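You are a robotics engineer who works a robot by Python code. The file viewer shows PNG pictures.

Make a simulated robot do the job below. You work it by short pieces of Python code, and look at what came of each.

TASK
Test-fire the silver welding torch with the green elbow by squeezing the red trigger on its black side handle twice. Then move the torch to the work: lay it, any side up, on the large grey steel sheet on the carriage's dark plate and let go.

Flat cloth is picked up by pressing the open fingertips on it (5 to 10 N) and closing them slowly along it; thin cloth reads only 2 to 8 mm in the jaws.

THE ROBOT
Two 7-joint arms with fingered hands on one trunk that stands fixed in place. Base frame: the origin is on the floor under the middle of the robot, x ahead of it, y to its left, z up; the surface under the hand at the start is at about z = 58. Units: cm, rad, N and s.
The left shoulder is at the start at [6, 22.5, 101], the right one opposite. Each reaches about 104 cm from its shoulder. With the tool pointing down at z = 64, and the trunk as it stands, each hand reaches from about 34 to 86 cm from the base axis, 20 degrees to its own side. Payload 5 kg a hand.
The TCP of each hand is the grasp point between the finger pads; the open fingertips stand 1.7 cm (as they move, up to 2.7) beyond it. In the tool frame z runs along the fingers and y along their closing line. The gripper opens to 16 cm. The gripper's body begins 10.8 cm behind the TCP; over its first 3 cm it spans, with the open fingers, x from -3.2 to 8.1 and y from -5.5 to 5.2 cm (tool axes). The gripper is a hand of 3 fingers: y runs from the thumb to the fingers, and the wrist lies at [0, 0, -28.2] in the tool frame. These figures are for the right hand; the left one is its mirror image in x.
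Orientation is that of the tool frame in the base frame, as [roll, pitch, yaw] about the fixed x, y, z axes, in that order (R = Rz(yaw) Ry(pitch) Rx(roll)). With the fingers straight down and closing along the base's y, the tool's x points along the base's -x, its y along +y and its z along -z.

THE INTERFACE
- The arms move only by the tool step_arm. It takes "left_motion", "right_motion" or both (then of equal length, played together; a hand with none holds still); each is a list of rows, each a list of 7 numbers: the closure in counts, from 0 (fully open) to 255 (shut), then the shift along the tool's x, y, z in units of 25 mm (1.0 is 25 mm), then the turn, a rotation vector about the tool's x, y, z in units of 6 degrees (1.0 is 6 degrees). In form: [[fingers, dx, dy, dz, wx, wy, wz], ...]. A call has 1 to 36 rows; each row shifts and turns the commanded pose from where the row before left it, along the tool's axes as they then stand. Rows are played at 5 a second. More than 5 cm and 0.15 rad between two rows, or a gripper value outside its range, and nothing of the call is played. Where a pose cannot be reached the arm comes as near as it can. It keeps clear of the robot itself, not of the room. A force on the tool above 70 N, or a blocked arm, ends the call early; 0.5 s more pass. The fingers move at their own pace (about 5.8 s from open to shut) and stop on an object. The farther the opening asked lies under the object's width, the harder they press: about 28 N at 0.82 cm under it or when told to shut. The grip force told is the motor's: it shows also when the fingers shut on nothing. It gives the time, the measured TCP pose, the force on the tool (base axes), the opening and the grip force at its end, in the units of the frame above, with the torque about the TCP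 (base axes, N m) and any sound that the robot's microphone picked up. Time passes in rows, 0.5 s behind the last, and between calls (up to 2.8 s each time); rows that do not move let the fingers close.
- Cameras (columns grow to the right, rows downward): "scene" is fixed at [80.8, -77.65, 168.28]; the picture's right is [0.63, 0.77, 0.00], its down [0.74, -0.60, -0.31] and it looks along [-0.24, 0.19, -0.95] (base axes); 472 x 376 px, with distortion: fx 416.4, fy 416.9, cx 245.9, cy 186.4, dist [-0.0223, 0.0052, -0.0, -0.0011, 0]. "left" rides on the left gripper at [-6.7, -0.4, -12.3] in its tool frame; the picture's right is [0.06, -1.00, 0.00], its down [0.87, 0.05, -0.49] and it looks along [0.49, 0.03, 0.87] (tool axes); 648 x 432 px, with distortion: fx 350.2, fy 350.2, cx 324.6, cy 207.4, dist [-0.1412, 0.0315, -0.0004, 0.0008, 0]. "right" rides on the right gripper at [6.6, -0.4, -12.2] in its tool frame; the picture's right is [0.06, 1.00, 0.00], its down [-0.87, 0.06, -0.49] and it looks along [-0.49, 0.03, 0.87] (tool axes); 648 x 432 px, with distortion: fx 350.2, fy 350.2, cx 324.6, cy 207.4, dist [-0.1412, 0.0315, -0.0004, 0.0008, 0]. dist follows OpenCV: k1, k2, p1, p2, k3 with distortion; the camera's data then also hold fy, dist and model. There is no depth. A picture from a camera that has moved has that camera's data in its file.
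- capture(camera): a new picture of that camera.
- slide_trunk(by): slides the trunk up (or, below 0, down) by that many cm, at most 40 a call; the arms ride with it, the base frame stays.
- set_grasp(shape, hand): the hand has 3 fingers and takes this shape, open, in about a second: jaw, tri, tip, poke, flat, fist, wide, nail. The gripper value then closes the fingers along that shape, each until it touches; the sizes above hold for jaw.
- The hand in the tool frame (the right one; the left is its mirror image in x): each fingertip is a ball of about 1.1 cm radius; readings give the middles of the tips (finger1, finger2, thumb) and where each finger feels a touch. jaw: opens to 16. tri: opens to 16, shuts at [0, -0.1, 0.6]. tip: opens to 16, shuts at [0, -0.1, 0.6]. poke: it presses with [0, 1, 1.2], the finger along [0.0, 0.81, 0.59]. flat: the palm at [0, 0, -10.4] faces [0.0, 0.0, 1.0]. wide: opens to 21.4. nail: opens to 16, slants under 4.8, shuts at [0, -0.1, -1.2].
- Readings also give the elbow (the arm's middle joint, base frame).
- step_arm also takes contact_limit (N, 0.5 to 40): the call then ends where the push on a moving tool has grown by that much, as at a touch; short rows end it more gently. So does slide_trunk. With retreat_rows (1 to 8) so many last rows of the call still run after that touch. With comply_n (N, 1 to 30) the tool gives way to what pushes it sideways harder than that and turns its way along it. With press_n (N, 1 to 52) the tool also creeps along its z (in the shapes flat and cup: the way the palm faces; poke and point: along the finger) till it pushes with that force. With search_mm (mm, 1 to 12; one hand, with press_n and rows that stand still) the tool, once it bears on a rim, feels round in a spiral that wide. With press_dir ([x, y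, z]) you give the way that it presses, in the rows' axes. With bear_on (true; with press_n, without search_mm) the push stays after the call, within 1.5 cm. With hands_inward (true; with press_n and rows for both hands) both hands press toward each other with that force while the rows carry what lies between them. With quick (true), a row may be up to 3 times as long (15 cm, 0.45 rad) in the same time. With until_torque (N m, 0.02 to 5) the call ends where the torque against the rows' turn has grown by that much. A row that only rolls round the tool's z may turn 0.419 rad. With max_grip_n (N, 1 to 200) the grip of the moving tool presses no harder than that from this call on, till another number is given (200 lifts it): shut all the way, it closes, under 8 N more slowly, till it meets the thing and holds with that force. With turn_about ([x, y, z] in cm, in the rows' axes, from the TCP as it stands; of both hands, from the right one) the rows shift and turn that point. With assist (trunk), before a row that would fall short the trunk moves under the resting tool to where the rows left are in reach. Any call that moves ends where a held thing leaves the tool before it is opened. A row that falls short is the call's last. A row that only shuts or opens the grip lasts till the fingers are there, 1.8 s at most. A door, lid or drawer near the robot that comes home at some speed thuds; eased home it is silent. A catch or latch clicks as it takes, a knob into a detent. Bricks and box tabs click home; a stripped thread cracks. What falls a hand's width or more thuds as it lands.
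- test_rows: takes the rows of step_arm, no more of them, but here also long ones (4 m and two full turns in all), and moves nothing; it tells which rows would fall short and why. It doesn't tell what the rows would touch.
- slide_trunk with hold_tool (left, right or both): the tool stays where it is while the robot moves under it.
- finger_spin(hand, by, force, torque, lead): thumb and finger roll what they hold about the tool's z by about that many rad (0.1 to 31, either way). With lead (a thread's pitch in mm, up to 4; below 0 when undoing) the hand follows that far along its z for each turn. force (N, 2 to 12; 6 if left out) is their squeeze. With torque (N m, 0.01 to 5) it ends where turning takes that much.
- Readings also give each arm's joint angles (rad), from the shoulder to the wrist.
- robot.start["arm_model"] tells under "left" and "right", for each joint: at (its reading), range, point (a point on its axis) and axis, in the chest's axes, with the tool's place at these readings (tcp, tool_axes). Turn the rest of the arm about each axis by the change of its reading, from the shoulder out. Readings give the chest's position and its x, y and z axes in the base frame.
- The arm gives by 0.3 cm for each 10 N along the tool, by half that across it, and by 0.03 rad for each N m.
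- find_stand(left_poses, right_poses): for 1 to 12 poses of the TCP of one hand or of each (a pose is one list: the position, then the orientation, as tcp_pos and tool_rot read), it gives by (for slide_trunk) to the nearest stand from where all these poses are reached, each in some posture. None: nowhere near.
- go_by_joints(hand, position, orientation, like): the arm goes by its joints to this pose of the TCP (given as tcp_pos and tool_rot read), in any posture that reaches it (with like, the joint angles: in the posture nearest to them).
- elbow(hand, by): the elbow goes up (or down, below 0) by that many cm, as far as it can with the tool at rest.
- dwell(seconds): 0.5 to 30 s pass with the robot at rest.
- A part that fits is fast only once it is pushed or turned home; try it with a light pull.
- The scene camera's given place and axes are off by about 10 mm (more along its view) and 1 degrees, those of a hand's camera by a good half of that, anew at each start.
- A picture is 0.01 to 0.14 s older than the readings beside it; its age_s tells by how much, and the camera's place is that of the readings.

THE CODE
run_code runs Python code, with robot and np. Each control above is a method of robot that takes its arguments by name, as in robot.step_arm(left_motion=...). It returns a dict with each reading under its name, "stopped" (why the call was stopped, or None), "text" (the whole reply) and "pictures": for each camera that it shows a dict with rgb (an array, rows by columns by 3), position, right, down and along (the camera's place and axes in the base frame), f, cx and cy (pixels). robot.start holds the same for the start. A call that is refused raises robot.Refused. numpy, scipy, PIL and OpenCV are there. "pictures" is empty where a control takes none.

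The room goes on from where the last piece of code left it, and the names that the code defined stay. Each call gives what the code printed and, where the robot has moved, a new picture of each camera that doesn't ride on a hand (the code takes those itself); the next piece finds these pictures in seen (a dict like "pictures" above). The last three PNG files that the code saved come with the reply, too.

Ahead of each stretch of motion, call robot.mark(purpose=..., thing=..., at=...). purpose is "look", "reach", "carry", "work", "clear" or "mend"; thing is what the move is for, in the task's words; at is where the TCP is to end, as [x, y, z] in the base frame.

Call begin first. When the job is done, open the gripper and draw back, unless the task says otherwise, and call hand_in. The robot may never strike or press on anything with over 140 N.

Request:
begin()

```text
The code runs in /workdir/runs/start0.
t: 0.0
left_tcp_pos: [60.97, -7.2, 87.79]
left_tool_rot: [-3.14, 0.001, -3.141]
left_force: [-0.2, 0.2, 0.0]
left_moment: [0.03, 0.01, 0.0]
left_finger_gap: 15.97
left_grasp_force: 0.1
left_shape: jaw
left_fingertips: [[-1.51, 9.12, 0.56], [1.48, 9.06, 0.59], [0.04, -9.25, 0.47]]
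left_joint angles: [-0.709, 0.909, -0.291, 1.333, -0.443, 1.288, 1.763]
left_elbow: [32.61, 9.71, 128.83]
right_tcp_pos: [40.3, -49.19, 82.46]
right_tool_rot: [-3.139, 0.0, -3.14]
right_force: [-0.4, 0.2, -0.8]
right_moment: [-0.03, -0.01, 0.0]
right_finger_gap: 15.97
right_grasp_force: 0.2
right_shape: jaw
right_fingertips: [[1.47, 8.97, 0.71], [-1.51, 8.98, 0.69], [0.05, -9.22, 0.5]]
right_joint angles: [0.356, 0.199, -0.234, 2.098, -0.6, 0.805, -2.08]
right_elbow: [16.74, -40.34, 135.56]
trunk travel left (down, up): [-39.8, 19.2]
chest position: [0.01, -0.03, 100.92]
chest axes: [[1.0, 0.0004, -0.0001], [-0.0004, 1.0, 0.0001], [0.0001, -0.0001, 1.0]]
at 0 s; pictures: scene
```

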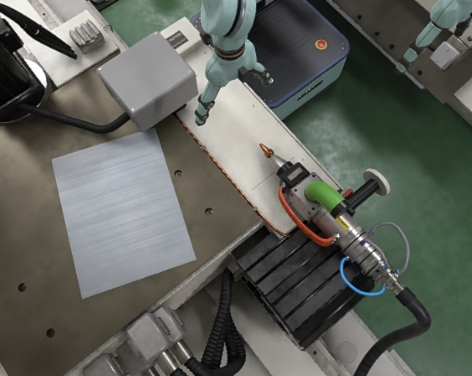

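```python
from PIL import Image
import cv2, json
print(robot.start.keys())
print(robot.start['arm_model'])
pics={}
for c in ['scene','left','right']:
    r=robot.capture(camera=c)
    p=r['pictures'][c]; pics[c]=p
    print(c,{k:v for k,v in p.items() if k!='rgb'})
    im=Image.fromarray(p['rgb'])
    s=3 if c=='scene' else 2
    im.resize((im.width*s,im.height*s),Image.LANCZOS).save(f'{c}0.png')
```

```text
dict_keys(['stopped', 'text', 't', 'left_tcp_pos', 'left_tool_rot', 'left_force', 'left_moment', 'left_finger_gap', 'left_grasp_force', 'left_shape', 'left_fingertips', 'left_joint angles', 'left_elbow', 'right_tcp_pos', 'right_tool_rot', 'right_force', 'right_moment', 'right_finger_gap', 'right_grasp_force', 'right_shape', 'right_fingertips', 'right_joint angles', 'right_elbow', 'trunk travel left (down, up)', 'chest position', 'chest axes', 'pictures', 'arm_model'])
{'left': {'at': [-0.70913, 0.91001, -0.29217, 1.33361, -0.44384, 1.28875, 1.76348], 'range': [[-2.25147, 2.25147], [-1.46608, 2.05949], [-2.56563, 2.56563], [0.03491, 2.56563], [-2.86234, 2.86234], [-2.86234, 2.86234], [-3.00197, 3.00197]], 'point': [[5.99, 16.64, -16.04], [5.99, 22.5, 0.01], [13.21, 19.22, 9.08], [32.52, 9.95, 27.7], [42.77, 4.03, 25.96], [60.95, -7.16, 14.94], [60.95, -7.16, 7.94]], 'axis': [[-0.0001, 0.343, 0.9393], [0.6512, 0.7129, -0.2603], [-0.5992, 0.2724, -0.7529], [0.4893, 0.8689, -0.0751], [-0.7567, 0.4658, 0.4587], [0.1654, 0.8501, 0.5], [-0.0001, 0.0003, 1.0]], 'slides': [False, False, False, False, False, False, False], 'tcp': [60.95, -7.17, -13.23], 'tool_axes': [[-1.0, -0.0004, -0.0001], [-0.0004, 1.0, -0.0003], [0.0001, -0.0003, -1.0]]}, 'right': {'at': [0.35535, 0.19862, -0.23475, 2.09719, -0.59987, 0.80529, -2.08026], 'range': [[-2.25147, 2.25147], [-1.46608, 2.05949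], [-2.56563, 2.56563], [0.03491, 2.56563], [-2.86234, 2.86234], [-2.86234, 2.86234], [-3.00197, 3.00197]], 'point': [[5.99, -16.61, -16.03], [5.99, -22.47, 0.01], [8.22, -27.29, 10.83], [16.58, -40.31, 34.62], [25.69, -44.67, 28.22], [40.35, -49.2, 9.73], [40.35, -49.2, 2.73]], 'axis': [[0.0001, 0.3428, -0.9394], [0.348, 0.8807, 0.3214], [0.185, -0.4005, 0.8974], [0.5522, 0.7978, 0.2423], [0.61, -0.1885, -0.7697], [0.422, 0.7559, -0.5005], [0.0, -0.0005, -1.0]], 'slides': [False, False, False, False, False, False, False], 'tcp': [40.35, -49.21, -18.45], 'tool_axes': [[-1.0, -0.0004, 0.0], [-0.0004, 1.0, -0.0005], [0.0, -0.0005, -1.0]]}}
scene {'position': array([ 80.8 , -77.65, 168.28]), 'right': array([0.6326, 0.7745, 0.    ]), 'down': array([ 0.7375, -0.6024, -0.3052]), 'along': array([-0.2364,  0.1931, -0.9523]), 'f': 416.4, 'cx': 245.9, 'cy': 186.4, 'fy': 416.9, 'dist': array([-0.0223,  0.0052, -0.    , -0.0011,  0.    ]), 'model': 'radial', 'age_s': 0.112}
left {'position': array([ 67.64,  -7.34, 100.08]), 'right': array([-6.190e-02, -9.981e-01, -3.000e-04]), 'down': array([-0.8688,  0.0537,  0.4923]), 'along': array([-0.4914,  0.0308, -0.8704]), 'f': 350.2, 'cx': 324.6, 'cy': 207.4, 'fy': 350.2, 'dist': array([-0.1412,  0.0315, -0.0004,  0.0008,  0.    ]), 'model': 'radial', 'age_s': 0.039}
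right {'position': array([ 33.89, -49.84,  94.65]), 'right': array([-0.0633,  0.998 , -0.0014]), 'down': array([0.8688, 0.0558, 0.492 ]), 'along': array([ 0.491 ,  0.0299, -0.8706]), 'f': 350.2, 'cx': 324.6, 'cy': 207.4, 'fy': 350.2, 'dist': array([-0.1412,  0.0315, -0.0004,  0.0008,  0.    ]), 'model': 'radial', 'age_s': 0.029}
at 0 s; pictures: scene0.png, left0.png, right0.png
```

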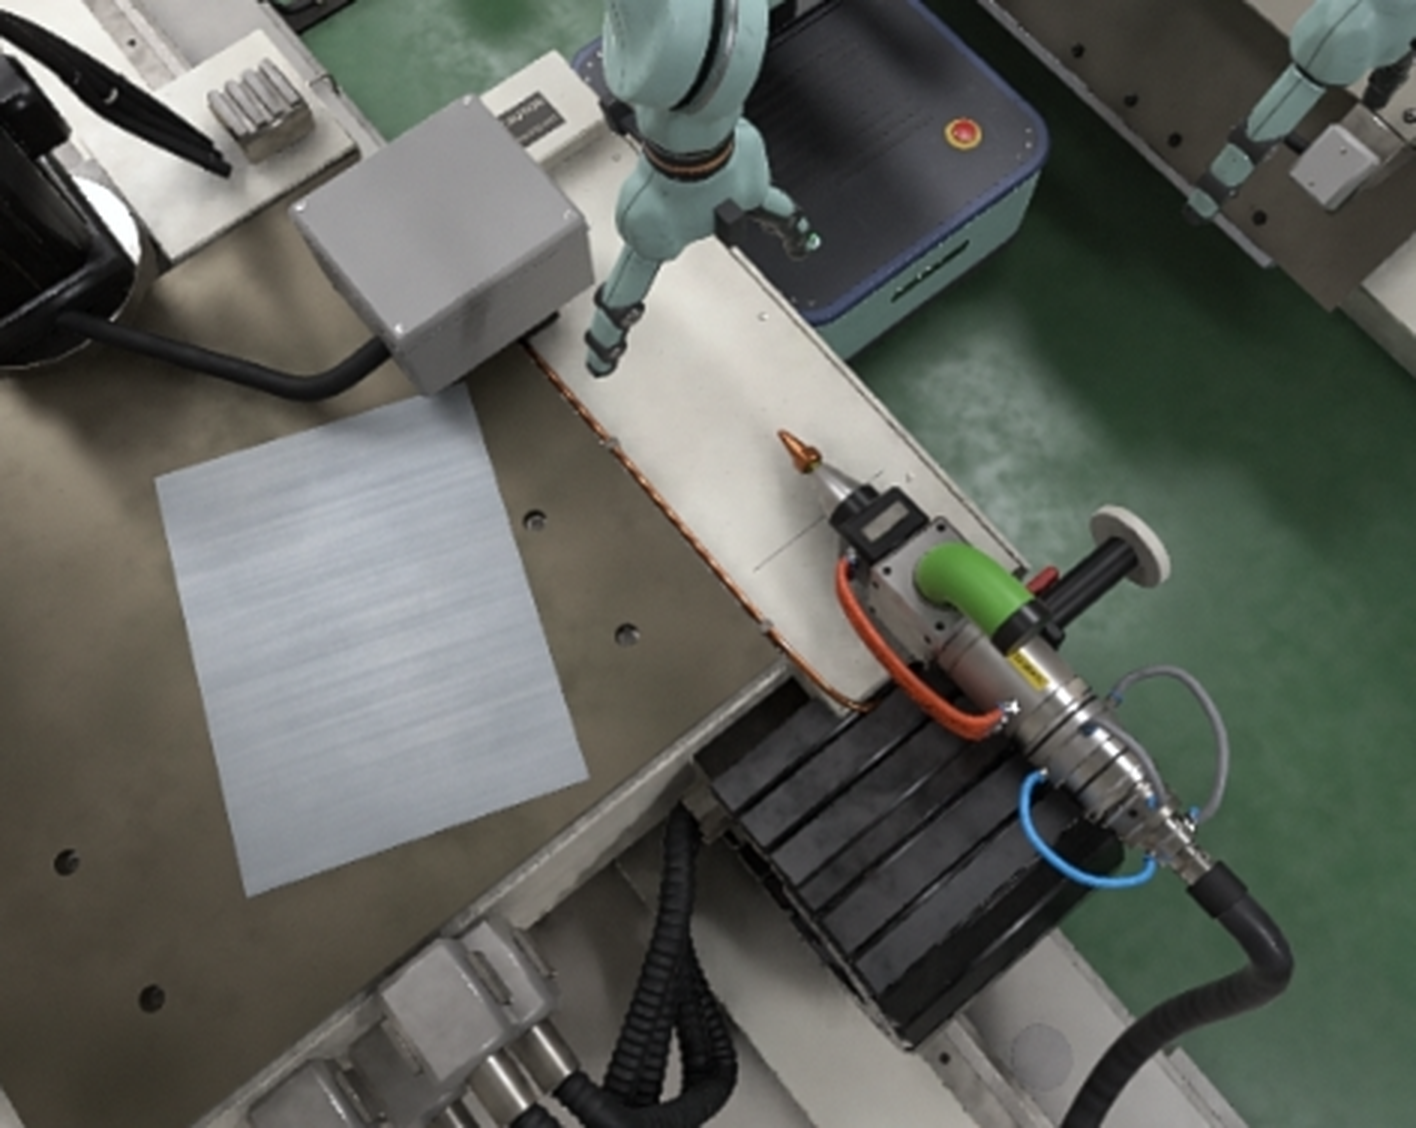

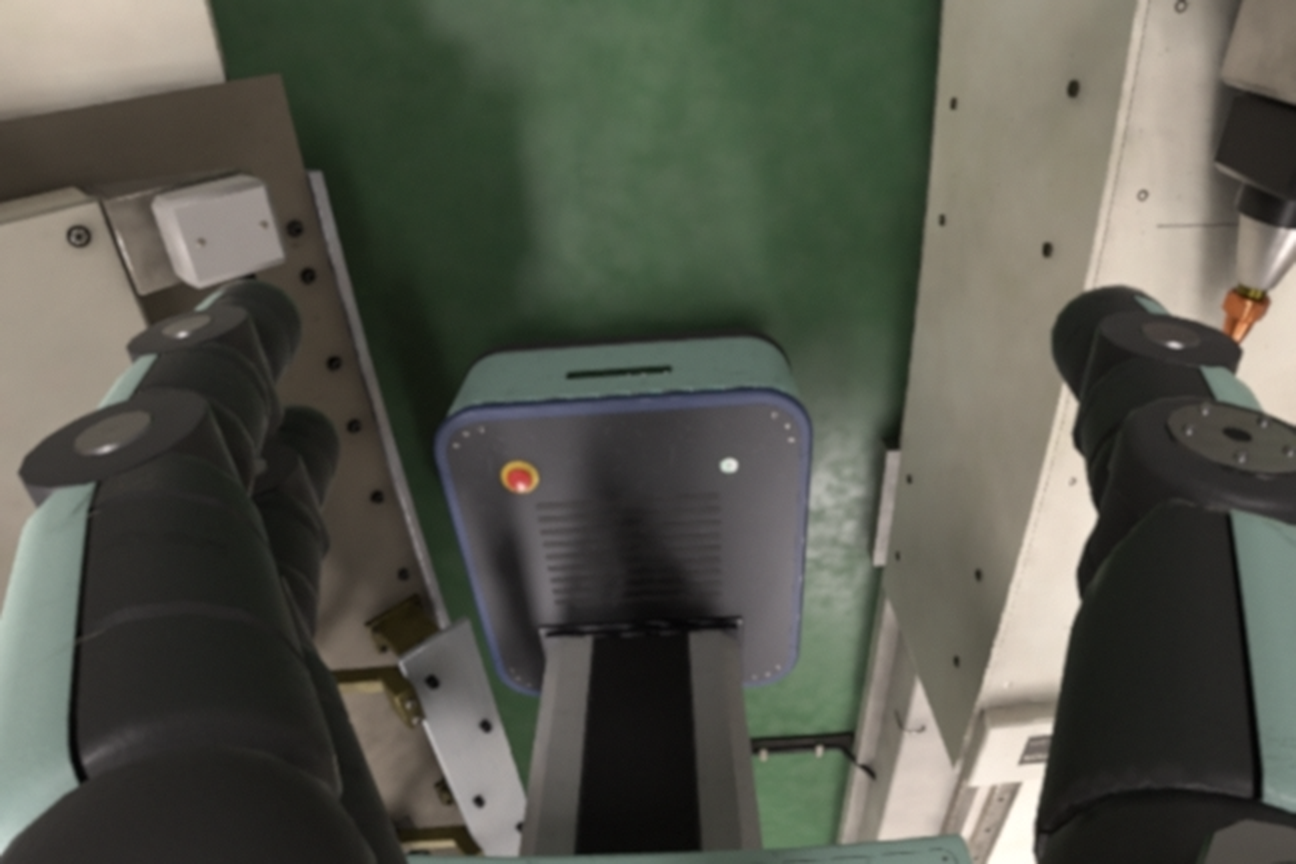

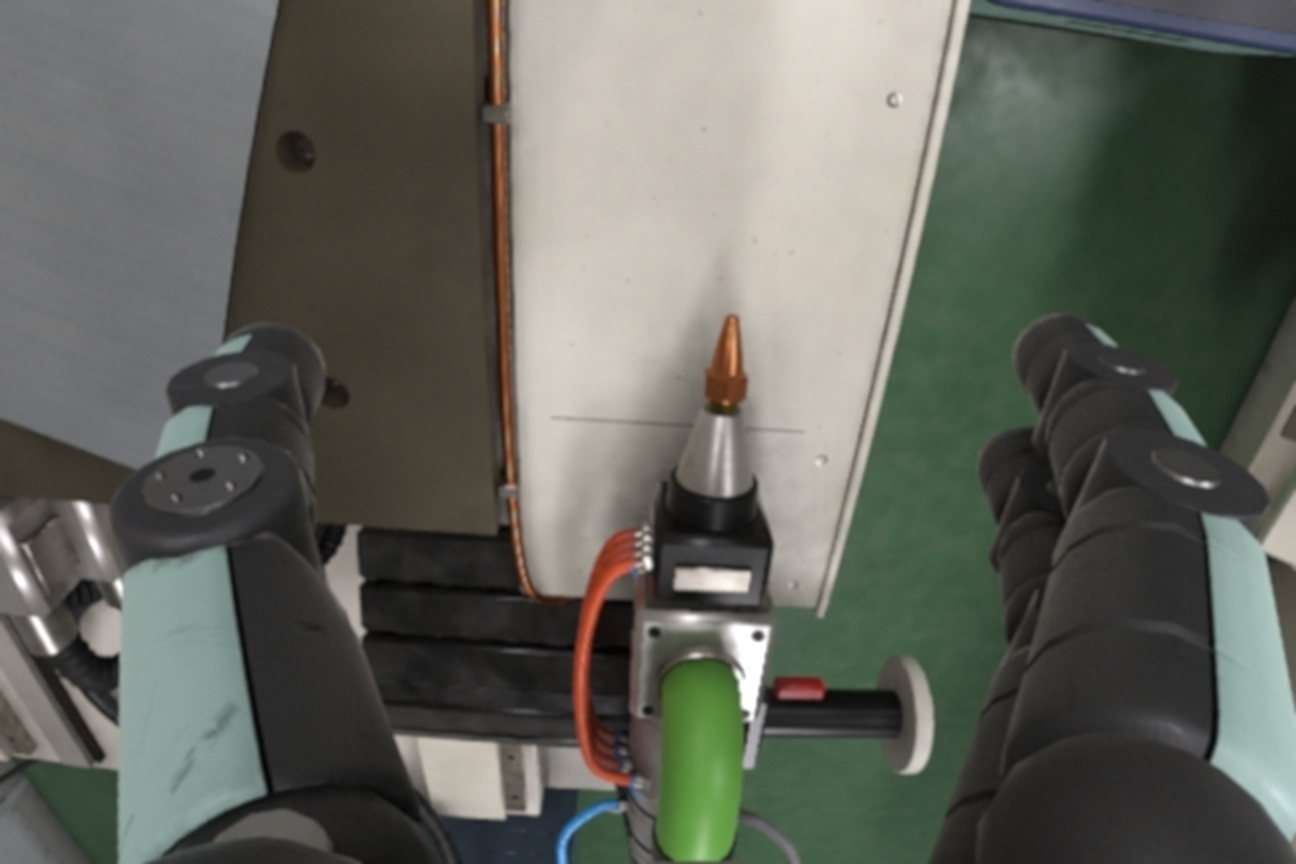

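```python
def ray(p,u,v):
    K=np.array([[p['f'],0,p['cx']],[0,p.get('fy',p['f']),p['cy']],[0,0,1.]])
    x,y=cv2.undistortPoints(np.array([[[u,v]]],float),K,np.array(p['dist'],float))[0,0]
    d=x*p['right']+y*p['down']+p['along']
    return np.array(p['position'],float),d/np.linalg.norm(d)
def onz(p,u,v,z):
    o,d=ray(p,u,v); return o+d*(z-o[2])/d[2]
def proj(p,X):
    X=np.atleast_2d(np.array(X,float))-p['position']
    C=np.stack([X@p['right'],X@p['down'],X@p['along']],1)
    K=np.array([[p['f'],0,p['cx']],[0,p.get('fy',p['f']),p['cy']],[0,0,1.]])
    return cv2.projectPoints(C,np.zeros(3),np.zeros(3),K,np.array(p['dist'],float))[0][:,0]
def tri(*obs):
    A=np.zeros((3,3));b=np.zeros(3);rs=[]
    for p,u,v in obs:
        o,d=ray(p,u,v);M=np.eye(3)-np.outer(d,d);A+=M;b+=M@o;rs.append((o,M))
    X=np.linalg.solve(A,b)
    return X.round(2),[round(float(np.linalg.norm(M@(X-o))),2) for o,M in rs]
from PIL import ImageDraw
def crop(p,box,s,name,step=10,pts=None):
    im=Image.fromarray(p['rgb']).crop(box); im=im.resize((im.width*s,im.height*s),Image.BICUBIC)
    d=ImageDraw.Draw(im)
    for u in range((box[0]//step+1)*step,box[2],step):
        x=(u-box[0]+.5)*s; d.line([x,0,x,8],fill='yellow'); d.text((x+2,8),str(u),fill='yellow')
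    for v in range((box[1]//step+1)*step,box[3],step):
        y=(v-box[1]+.5)*s; d.line([0,y,8,y],fill='yellow'); d.text((10,y-4),str(v),fill='yellow')
    if pts is not None:
        for u,v in pts:
            x=(u-box[0]+.5)*s;y=(v-box[1]+.5)*s; d.ellipse([x-3,y-3,x+3,y+3],outline='magenta',width=2)
    im.save(name)
crop(pics['scene'],(250,130,440,320),7,'a.png')
crop(pics['right'],(270,140,490,432),5,'b.png')
crop(pics['left'],(520,0,648,190),6,'c.png')
```

```text
at 0 s; pictures: a.png, b.png, c.png
```

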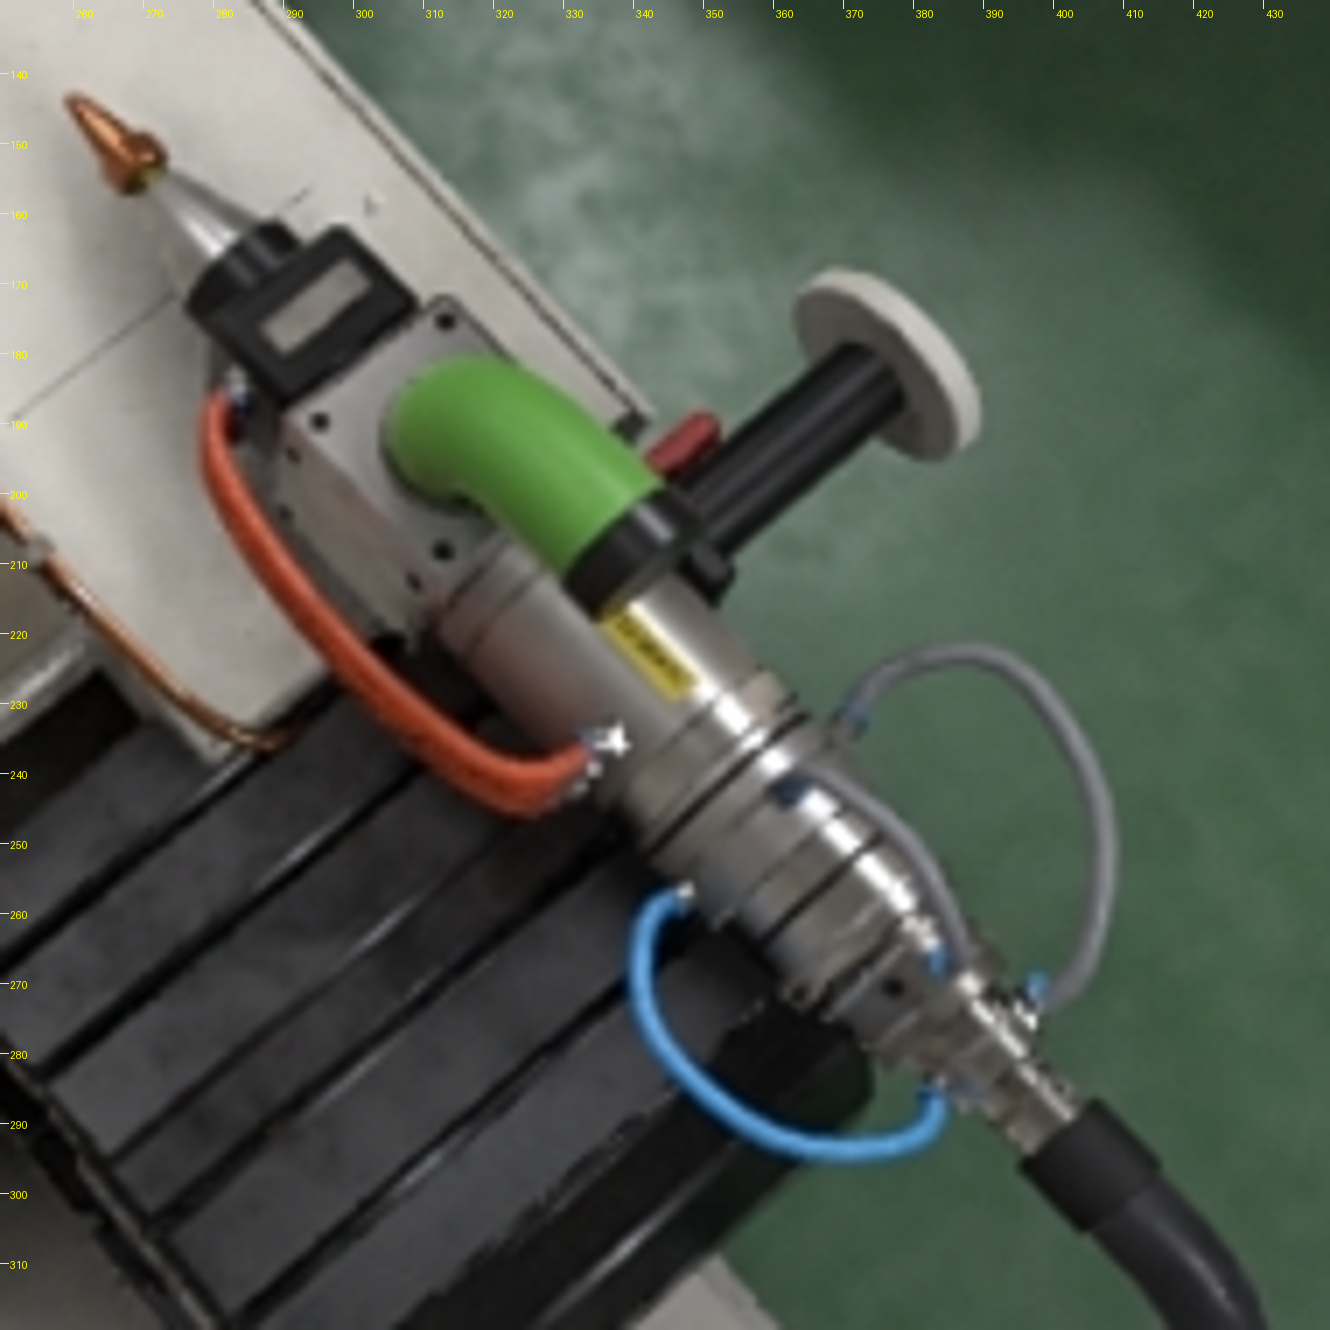

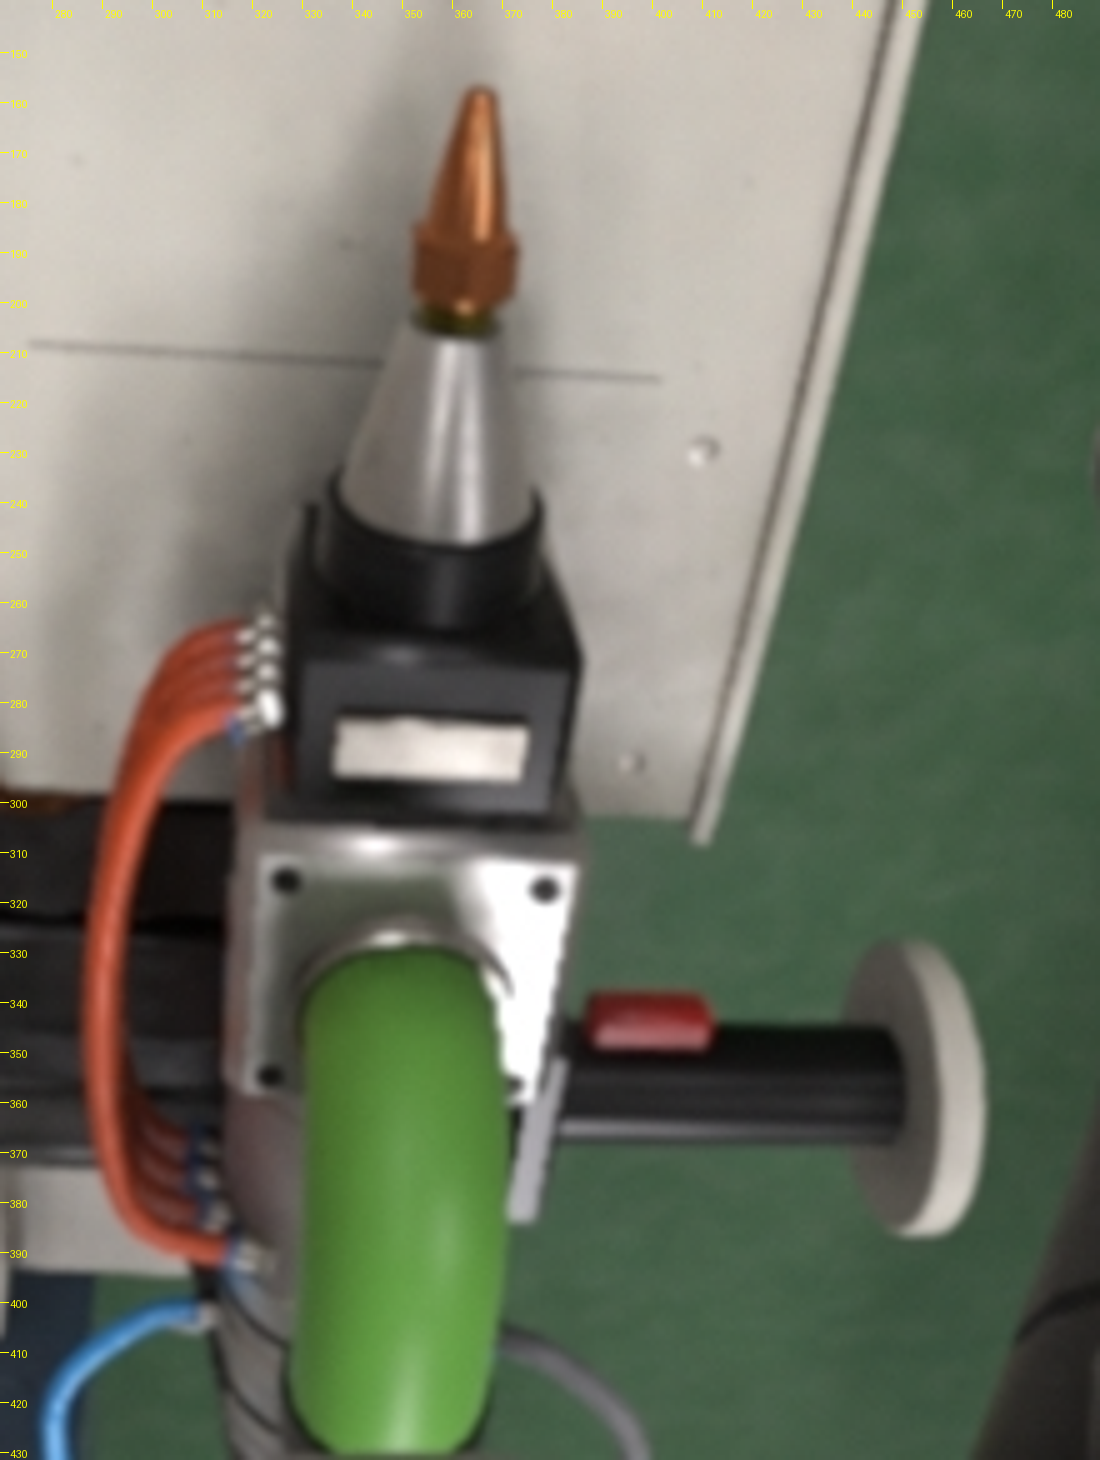

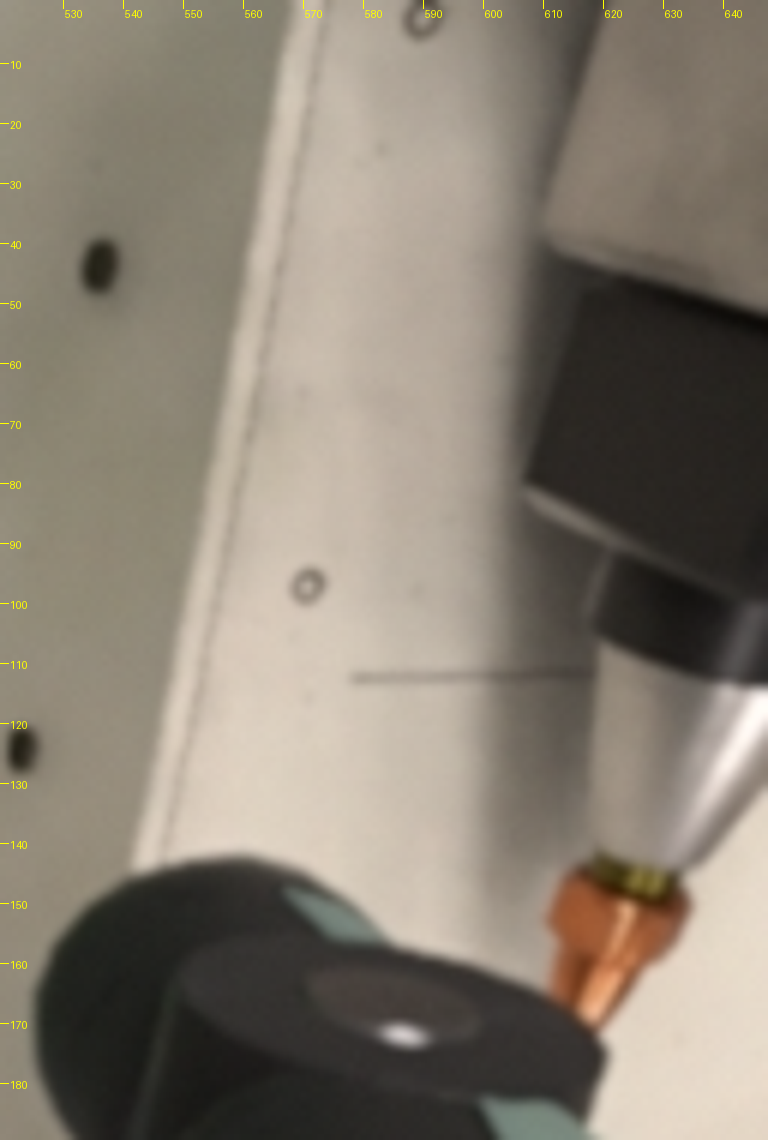

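```python
S,Rr,L=pics['scene'],pics['right'],pics['left']
F={'tip':[(S,259.7,143.3),(Rr,365.6,157.5)],
'screwA':[(S,295.2,189.7),(Rr,327,315.7)],
'screwB':[(S,313.2,175.3),(Rr,378.6,317.5)],
'screwC':[(S,312.8,208.2),(Rr,323.5,354.6)],
'ledge screw':[(S,302.8,158.8),(Rr,410.2,229.7),(L,570.8,97.2)],
'ledge screw2':[(Rr,396,292),(L,589.7,2.5)],
'ledge screw0':[(S,254,105),(Rr,447,49.5),(L,536,240.5)],
'line end':[(S,294,156.7),(Rr,402,215.3),(L,578,112.5)],
'line end2':[(S,251,189.5),(Rr,275.5,208.3)],
'neck':[(S,270.7,154.5),(Rr,360.7,203),(L,625.5,146)],
'trig outer':[(S,351,190.5),(Rr,411.5,343.5)],
'disc center':[(S,376.2,181.6),(Rr,452.5,357)],
'handle end':[(S,374,183),(Rr,448,356.5)],
'hole1':[(S,178,173),(Rr,148,75.5)],
'hole2':[(S,208.5,211),(Rr,167,196)],
'clip1':[(S,202.5,147),(Rr,248,56.5)],
'clip2':[(S,255,208),(Rr,254,245.5)],
'blue':[(S,347,256.5),(Rr,311,403)],
'orange rear':[(S,337.5,235),(Rr,321,391)],
'orange front':[(S,283.5,184.5),(Rr,323,281)],
'ledge corner':[(S,342.5,188.5),(Rr,410,308)],
}
for k,v in F.items(): print(k,*tri(*v))
```

```text
tip [ 46.78 -44.85  60.88] [0.01, 0.01]
screwA [ 64.17 -47.7   66.22] [0.01, 0.01]
screwB [ 64.19 -41.6   66.22] [0.1, 0.1]
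screwC [ 70.72 -47.66  66.67] [0.03, 0.03]
ledge screw [ 57.46 -37.64  57.89] [0.22, 0.27, 0.44]
ledge screw2 [ 68.53 -37.65  57.51] [0.41, 0.41]
ledge screw0 [ 35.84 -37.73  58.41] [0.36, 0.06, 0.4]
line end [ 55.42 -39.13  57.92] [0.22, 0.31, 0.5]
line end2 [ 55.05 -54.62  57.93] [0.13, 0.13]
neck [ 51.89 -44.87  61.38] [0.44, 0.06, 0.47]
trig outer [ 73.15 -35.2   62.51] [0.03, 0.03]
disc center [ 75.66 -28.48  62.88] [0.06, 0.06]
handle end [ 75.57 -29.2   62.86] [0.05, 0.05]
hole1 [ 39.38 -67.42  59.81] [0.48, 0.48]
hole2 [ 53.09 -67.43  59.57] [0.44, 0.44]
clip1 [ 37.38 -57.34  59.7 ] [0.51, 0.51]
clip2 [ 60.04 -57.29  58.92] [0.17, 0.17]
blue [ 85.13 -48.76  64.85] [0.03, 0.03]
orange rear [ 79.67 -47.41  66.16] [0.09, 0.09]
orange front [ 60.8  -48.44  64.06] [0.08, 0.08]
ledge corner [ 70.89 -34.86  57.84] [0.06, 0.06]
at 0 s; pictures: none, as the robot has not moved
```

```python
for z in (56,58,60):
    print(z,[onz(S,u,v,z).round(1).tolist() for u,v in [(51.5,159.3),(155,127),(195.7,259),(82,298.3)]])
print('right cam sheet edge')
for z in (56,58,60):
    print(z,[onz(Rr,u,v,z).round(1).tolist() for u,v in [(139.5,0),(111.5,168),(66,233),(0,209),(148,75.5),(167,196),(247,266)]])
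for n,u,v,z in [('rear nut',383,275,64),('sleeve start',401,291,64.5),('sleeve end',410,300,64.6),('bend',424,322,64),('hose2',395,335,60),('hose3',362,375,55)]:
    print(n,onz(S,u,v,z).round(1))
for z in (70,75,80,85):
    print('box',z,[onz(S,u,v,z).round(1).tolist() for u,v in [(96,69),(157,31),(195,71),(132,113)]])
crop(S,(0,0,236,188),6,'a.png',20)
crop(S,(236,188,472,376),6,'b.png',20)
crop(S,(0,188,260,376),5,'c.png',20)
```

```text
56 [[10.9, -93.3, 56.0], [21.5, -64.1, 56.0], [60.2, -78.2, 56.0], [49.6, -107.5, 56.0]]
58 [[12.1, -93.1, 58.0], [22.6, -64.3, 58.0], [60.6, -78.2, 58.0], [50.2, -107.0, 58.0]]
60 [[13.4, -92.8, 60.0], [23.6, -64.6, 60.0], [61.0, -78.2, 60.0], [50.7, -106.4, 60.0]]
right cam sheet edge
56 [[32.7, -68.9, 56.0], [51.7, -75.7, 56.0], [62.3, -85.6, 56.0], [59.0, -95.4, 56.0], [40.3, -68.9, 56.0], [55.3, -68.8, 56.0], [65.9, -58.9, 56.0]]
58 [[32.7, -67.9, 58.0], [50.8, -74.3, 58.0], [60.9, -83.7, 58.0], [57.7, -93.1, 58.0], [40.0, -67.9, 58.0], [54.2, -67.8, 58.0], [64.3, -58.4, 58.0]]
60 [[32.8, -66.9, 60.0], [49.9, -73.0, 60.0], [59.4, -81.9, 60.0], [56.4, -90.7, 60.0], [39.7, -67.0, 60.0], [53.1, -66.8, 60.0], [62.6, -58.0, 60.0]]
rear nut [ 94.1 -44.8  64. ]
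sleeve start [ 99.6 -44.2  64.5]
sleeve end [102.5 -44.1  64.6]
bend [108.3 -45.   64. ]
hose2 [106.9 -51.5  60. ]
hose3 [109.6 -63.5  55. ]
box 70 [[4.4, -68.2, 70.0], [4.9, -48.0, 70.0], [22.1, -47.6, 70.0], [21.8, -68.1, 70.0]]
box 75 [[8.3, -68.6, 75.0], [8.7, -49.5, 75.0], [25.1, -49.1, 75.0], [24.8, -68.6, 75.0]]
box 80 [[12.2, -69.1, 80.0], [12.6, -51.0, 80.0], [28.1, -50.6, 80.0], [27.8, -69.1, 80.0]]
box 85 [[16.1, -69.6, 85.0], [16.4, -52.5, 85.0], [31.1, -52.2, 85.0], [30.8, -69.6, 85.0]]
at 0 s; pictures: a.png, b.png, c.png
```

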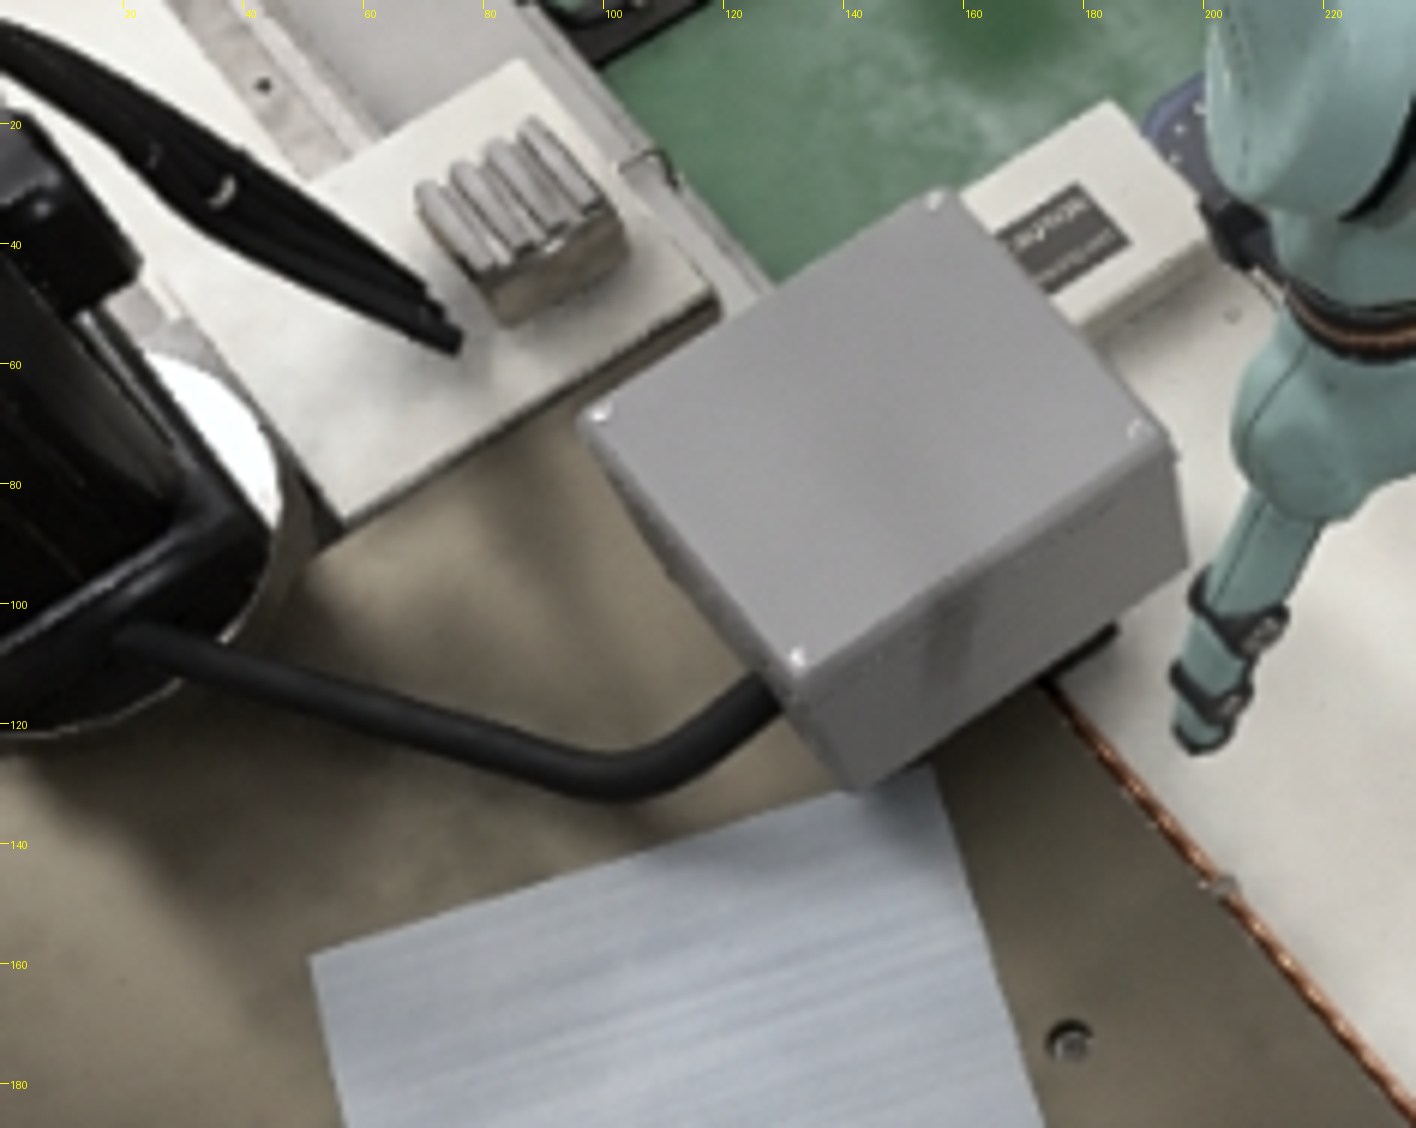

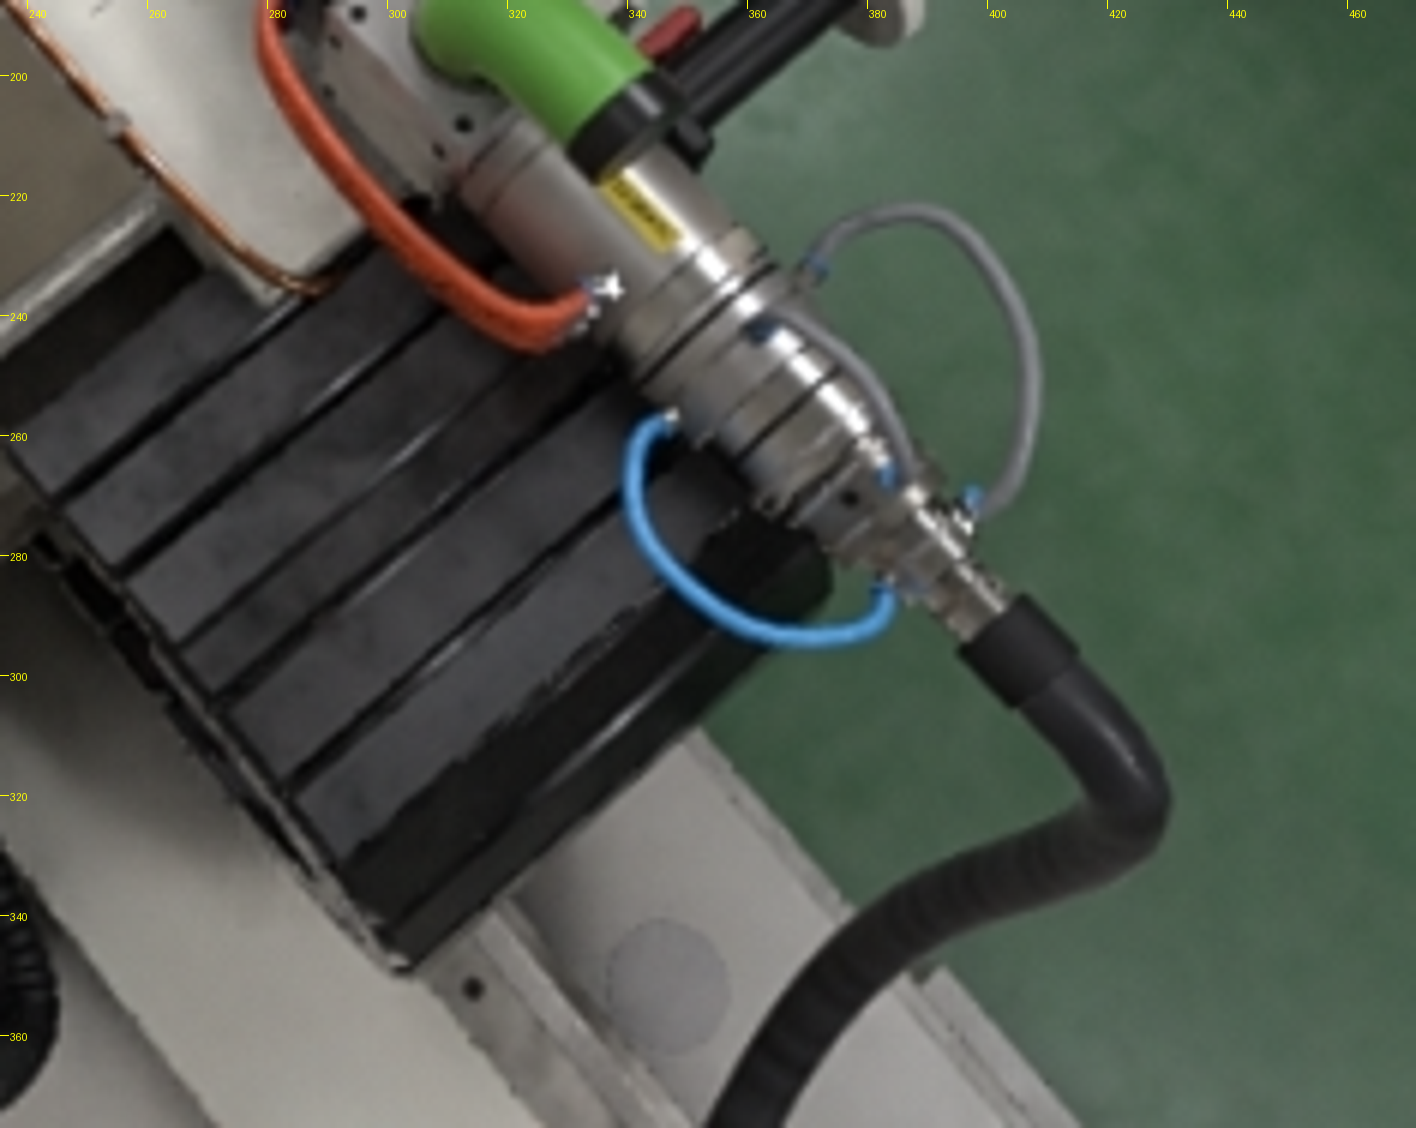

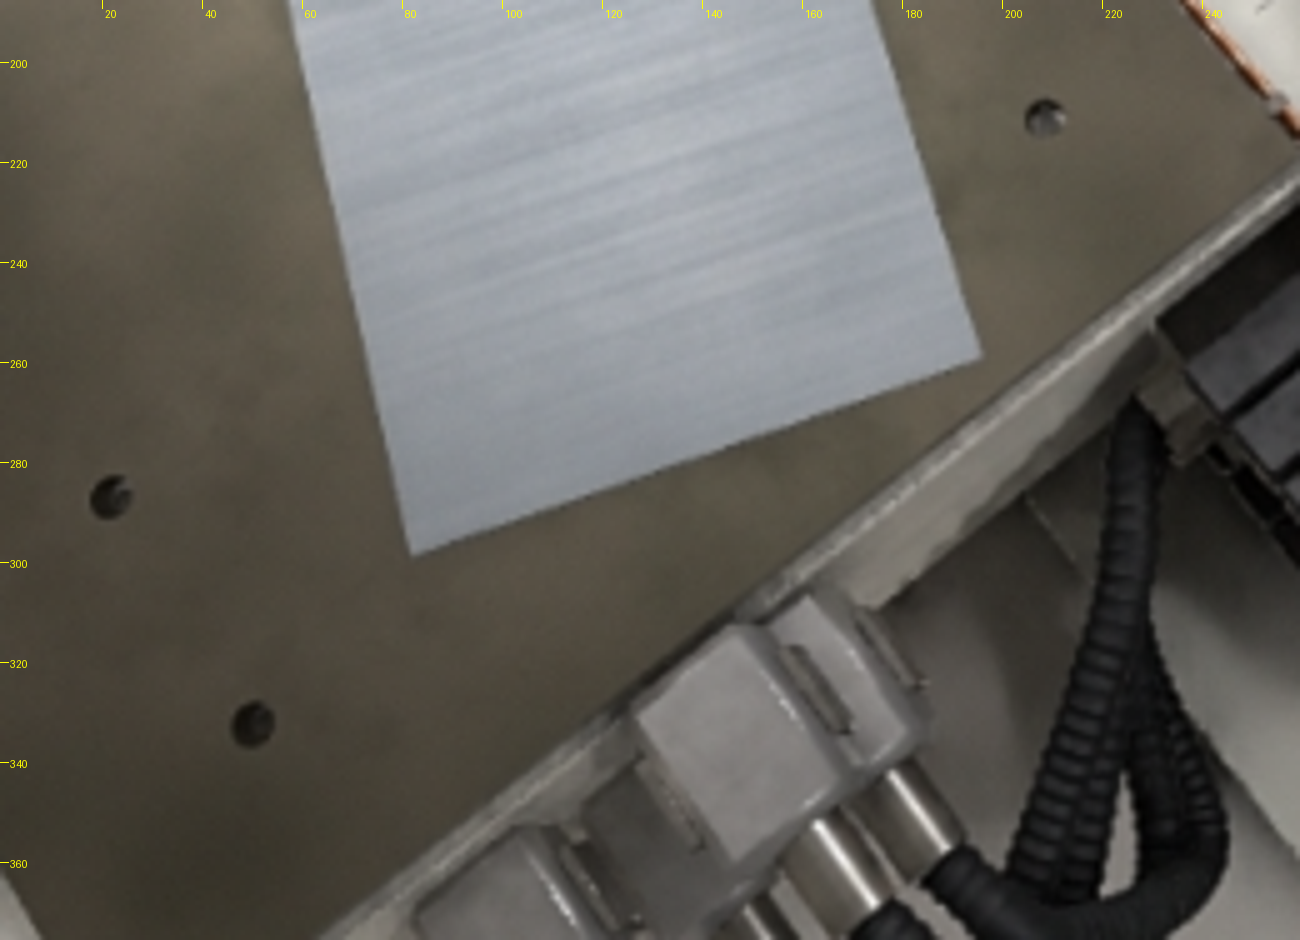

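```python
from scipy.spatial.transform import Rotation as Ro, Slerp
from scipy.interpolate import CubicSpline, PchipInterpolator
last=robot.start
def pose(r=None,h='right'):
    r=r or last
    return np.array(r[h+'_tcp_pos'],float),Ro.from_euler('xyz',r[h+'_tool_rot'])
R0=Ro.from_matrix(np.diag([-1.,1,-1]))
def down(yaw_deg): return Ro.from_euler('z',yaw_deg,degrees=True)*R0
def rows_from(ps,Rs,gs):
    rows=[]
    for i in range(1,len(ps)):
        d=Rs[i-1].inv().apply(ps[i]-ps[i-1])/2.5
        w=(Rs[i-1].inv()*Rs[i]).as_rotvec()/np.radians(6)
        rows.append([float(gs[i-1]),*map(float,d),*map(float,w)])
    return rows
def path(ctrl,R1,g,n,start=None,rspan=(0,1)):
    # Bezier curve through control points, eased
    p0,Ra=start or pose()
    C=[p0]+[np.array(c,float) for c in ctrl]
    from math import comb
    m=len(C)-1
    tt=np.linspace(0,1,400)
    B=sum(comb(m,k)*((1-tt)**(m-k)*tt**k)[:,None]*C[k] for k in range(m+1))
    s=np.r_[0,np.cumsum(np.linalg.norm(np.diff(B,axis=0),axis=1))]
    e=(1-np.cos(np.linspace(0,np.pi,n+1)))/2
    ps=np.stack([np.interp(e*s[-1],s,B[:,k]) for k in range(3)],1)
    sl=Slerp([0,1],Ro.concatenate([Ra,R1 if R1 is not None else Ra]))
    Rs=sl(np.clip((e-rspan[0])/(rspan[1]-rspan[0]),0,1))
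    gs=[g]*n if np.isscalar(g) else g
    return rows_from(ps,Rs,gs)
def show(r):
    global last
    last=r
    print('\n'.join(l for l in r['text'].split('\n') if not l.startswith('left_')))
def snap(name,c='right',s=2):
    p=robot.capture(camera=c)['pictures'][c]
    im=Image.fromarray(p['rgb']); im.resize((im.width*s,im.height*s),Image.LANCZOS).save(name)
    return p
rows=path([[60,-40,84],[74.9,-36.2,84],[74.9,-36.2,75]],down(-90),120,20)
print(np.abs(np.array(rows)).max(0))
print(robot.test_rows(right_motion=rows+[[120,0,0,12.3/2.5,0,0,0]])['text'])
def P(p,R): return [*map(float,p),*map(float,R.as_euler('xyz'))]
for ps in ([P([74.9,-36.2,62.8],down(-90))],[P([76,-44.7,71.5],down(0))],[P([76,-44.7,84],down(0))],[P([38,-86,72],down(-20))],[P([38,-86,84],down(-20))],[P([82,-44.7,63],down(0))]):
    print(ps,robot.find_stand(right_poses=ps)['text'])
```

```text
[1.20000000e+02 8.21890146e-01 1.17362244e+00 5.89061352e-01
 1.52004559e-03 1.52246843e-03 1.17444735e+00]
every row is in reach
right fingertips at the last pose, as now bent (base frame): [[84.0, -34.7, 62.1], [84.0, -37.7, 62.0], [65.8, -36.2, 62.3]]
[[74.9, -36.2, 62.8, 3.141592653589793, 0.0, 1.5707963267948966]] by: -10.0
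[[76.0, -44.7, 71.5, 3.141592653589793, 0.0, 3.141592653589793]] by: None
[[76.0, -44.7, 84.0, 3.141592653589793, 0.0, 3.141592653589793]] by: None
[[38.0, -86.0, 72.0, 3.141592653589793, 0.0, 2.7925268031909276]] by: 0.0
[[38.0, -86.0, 84.0, 3.141592653589793, 0.0, 2.7925268031909276]] by: 10.0
[[82.0, -44.7, 63.0, 3.141592653589793, 0.0, 3.141592653589793]] by: None
at 0 s; pictures: scene
```

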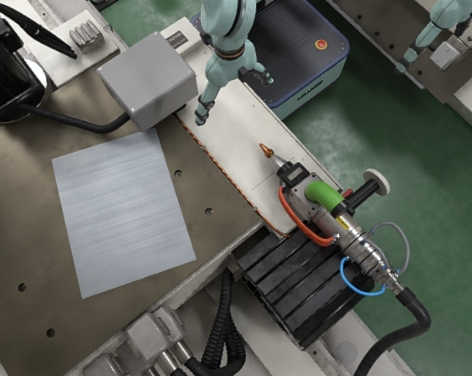

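```python
def test(poses,g=120,h='right'):
    p0,Ra=pose(h=h)
    rows=rows_from([p0]+[np.array(p,float) for p,_ in poses],[Ra]+[R for _,R in poses],[g]*len(poses))
    return robot.test_rows(**{h+'_motion':rows})['text']
pre=[([74.9,-36.2,80],down(-90)),([74.9,-36.2,62.8],down(-90)),([74.9,-36.2,79],down(-90))]
for x in (74,76,78):
    print(x,test(pre+[([x,-44.7,80],down(0)),([x,-44.7,71.5],down(0)),([x,-44.7,82],down(0)),([60,-68,82],down(-10)),([38,-86,82],down(-20)),([38,-86,72],down(-20))]))
am=robot.start['arm_model']['right']
pt=np.array(am['point']);print(np.linalg.norm(pt[3]-pt[1]),np.linalg.norm(pt[5]-pt[3]))
```

```text
74 every row is in reach
right fingertips at the last pose, as now bent (base frame): [[39.7, -77.0, 71.3], [42.5, -78.1, 71.3], [34.9, -94.7, 71.4]]
76 every row is in reach
right fingertips at the last pose, as now bent (base frame): [[39.7, -77.0, 71.3], [42.5, -78.1, 71.3], [34.9, -94.7, 71.4]]
78 every row is in reach
right fingertips at the last pose, as now bent (base frame): [[39.7, -77.0, 71.3], [42.5, -78.1, 71.3], [34.9, -94.7, 71.4]]
40.351775673444656 35.546548355642074
at 0 s; pictures: scene
```

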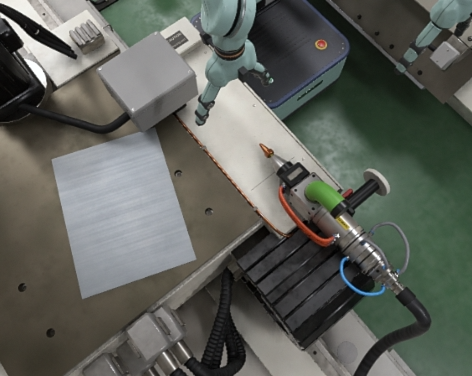

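```python
robot.mark(purpose='reach',thing='red trigger on the black side handle',at=[74.9,-36.2,62.8])
r=robot.step_arm(right_motion=rows); show(r)
H1=snap('h1.png')
```

```text
t: 4.3
right_tcp_pos: [74.92, -36.3, 75.11]
right_tool_rot: [-3.14, -0.004, 1.572]
right_force: [0.0, -0.7, -0.6]
right_moment: [-0.04, 0.01, -0.01]
right_finger_gap: 8.43
right_grasp_force: 0.1
right_shape: jaw
right_fingertips: [[1.49, 5.29, 0.6], [-1.49, 5.37, 0.59], [-0.01, -5.39, 0.55]]
right_joint angles: [0.016, 1.042, -0.368, 0.977, -0.38, 1.276, -0.543]
right_elbow: [42.58, -30.16, 116.49]
right joints allow a turn about the tool's z of: [4.363, -2.618]
trunk travel left (down, up): [-39.8, 19.2]
chest position: [0.01, -0.02, 100.92]
chest axes: [[1.0, 0.0, 0.0], [0.0, 1.0, 0.0001], [0.0, -0.0001, 1.0]]
at 4 s; pictures: scene, h1.png
```

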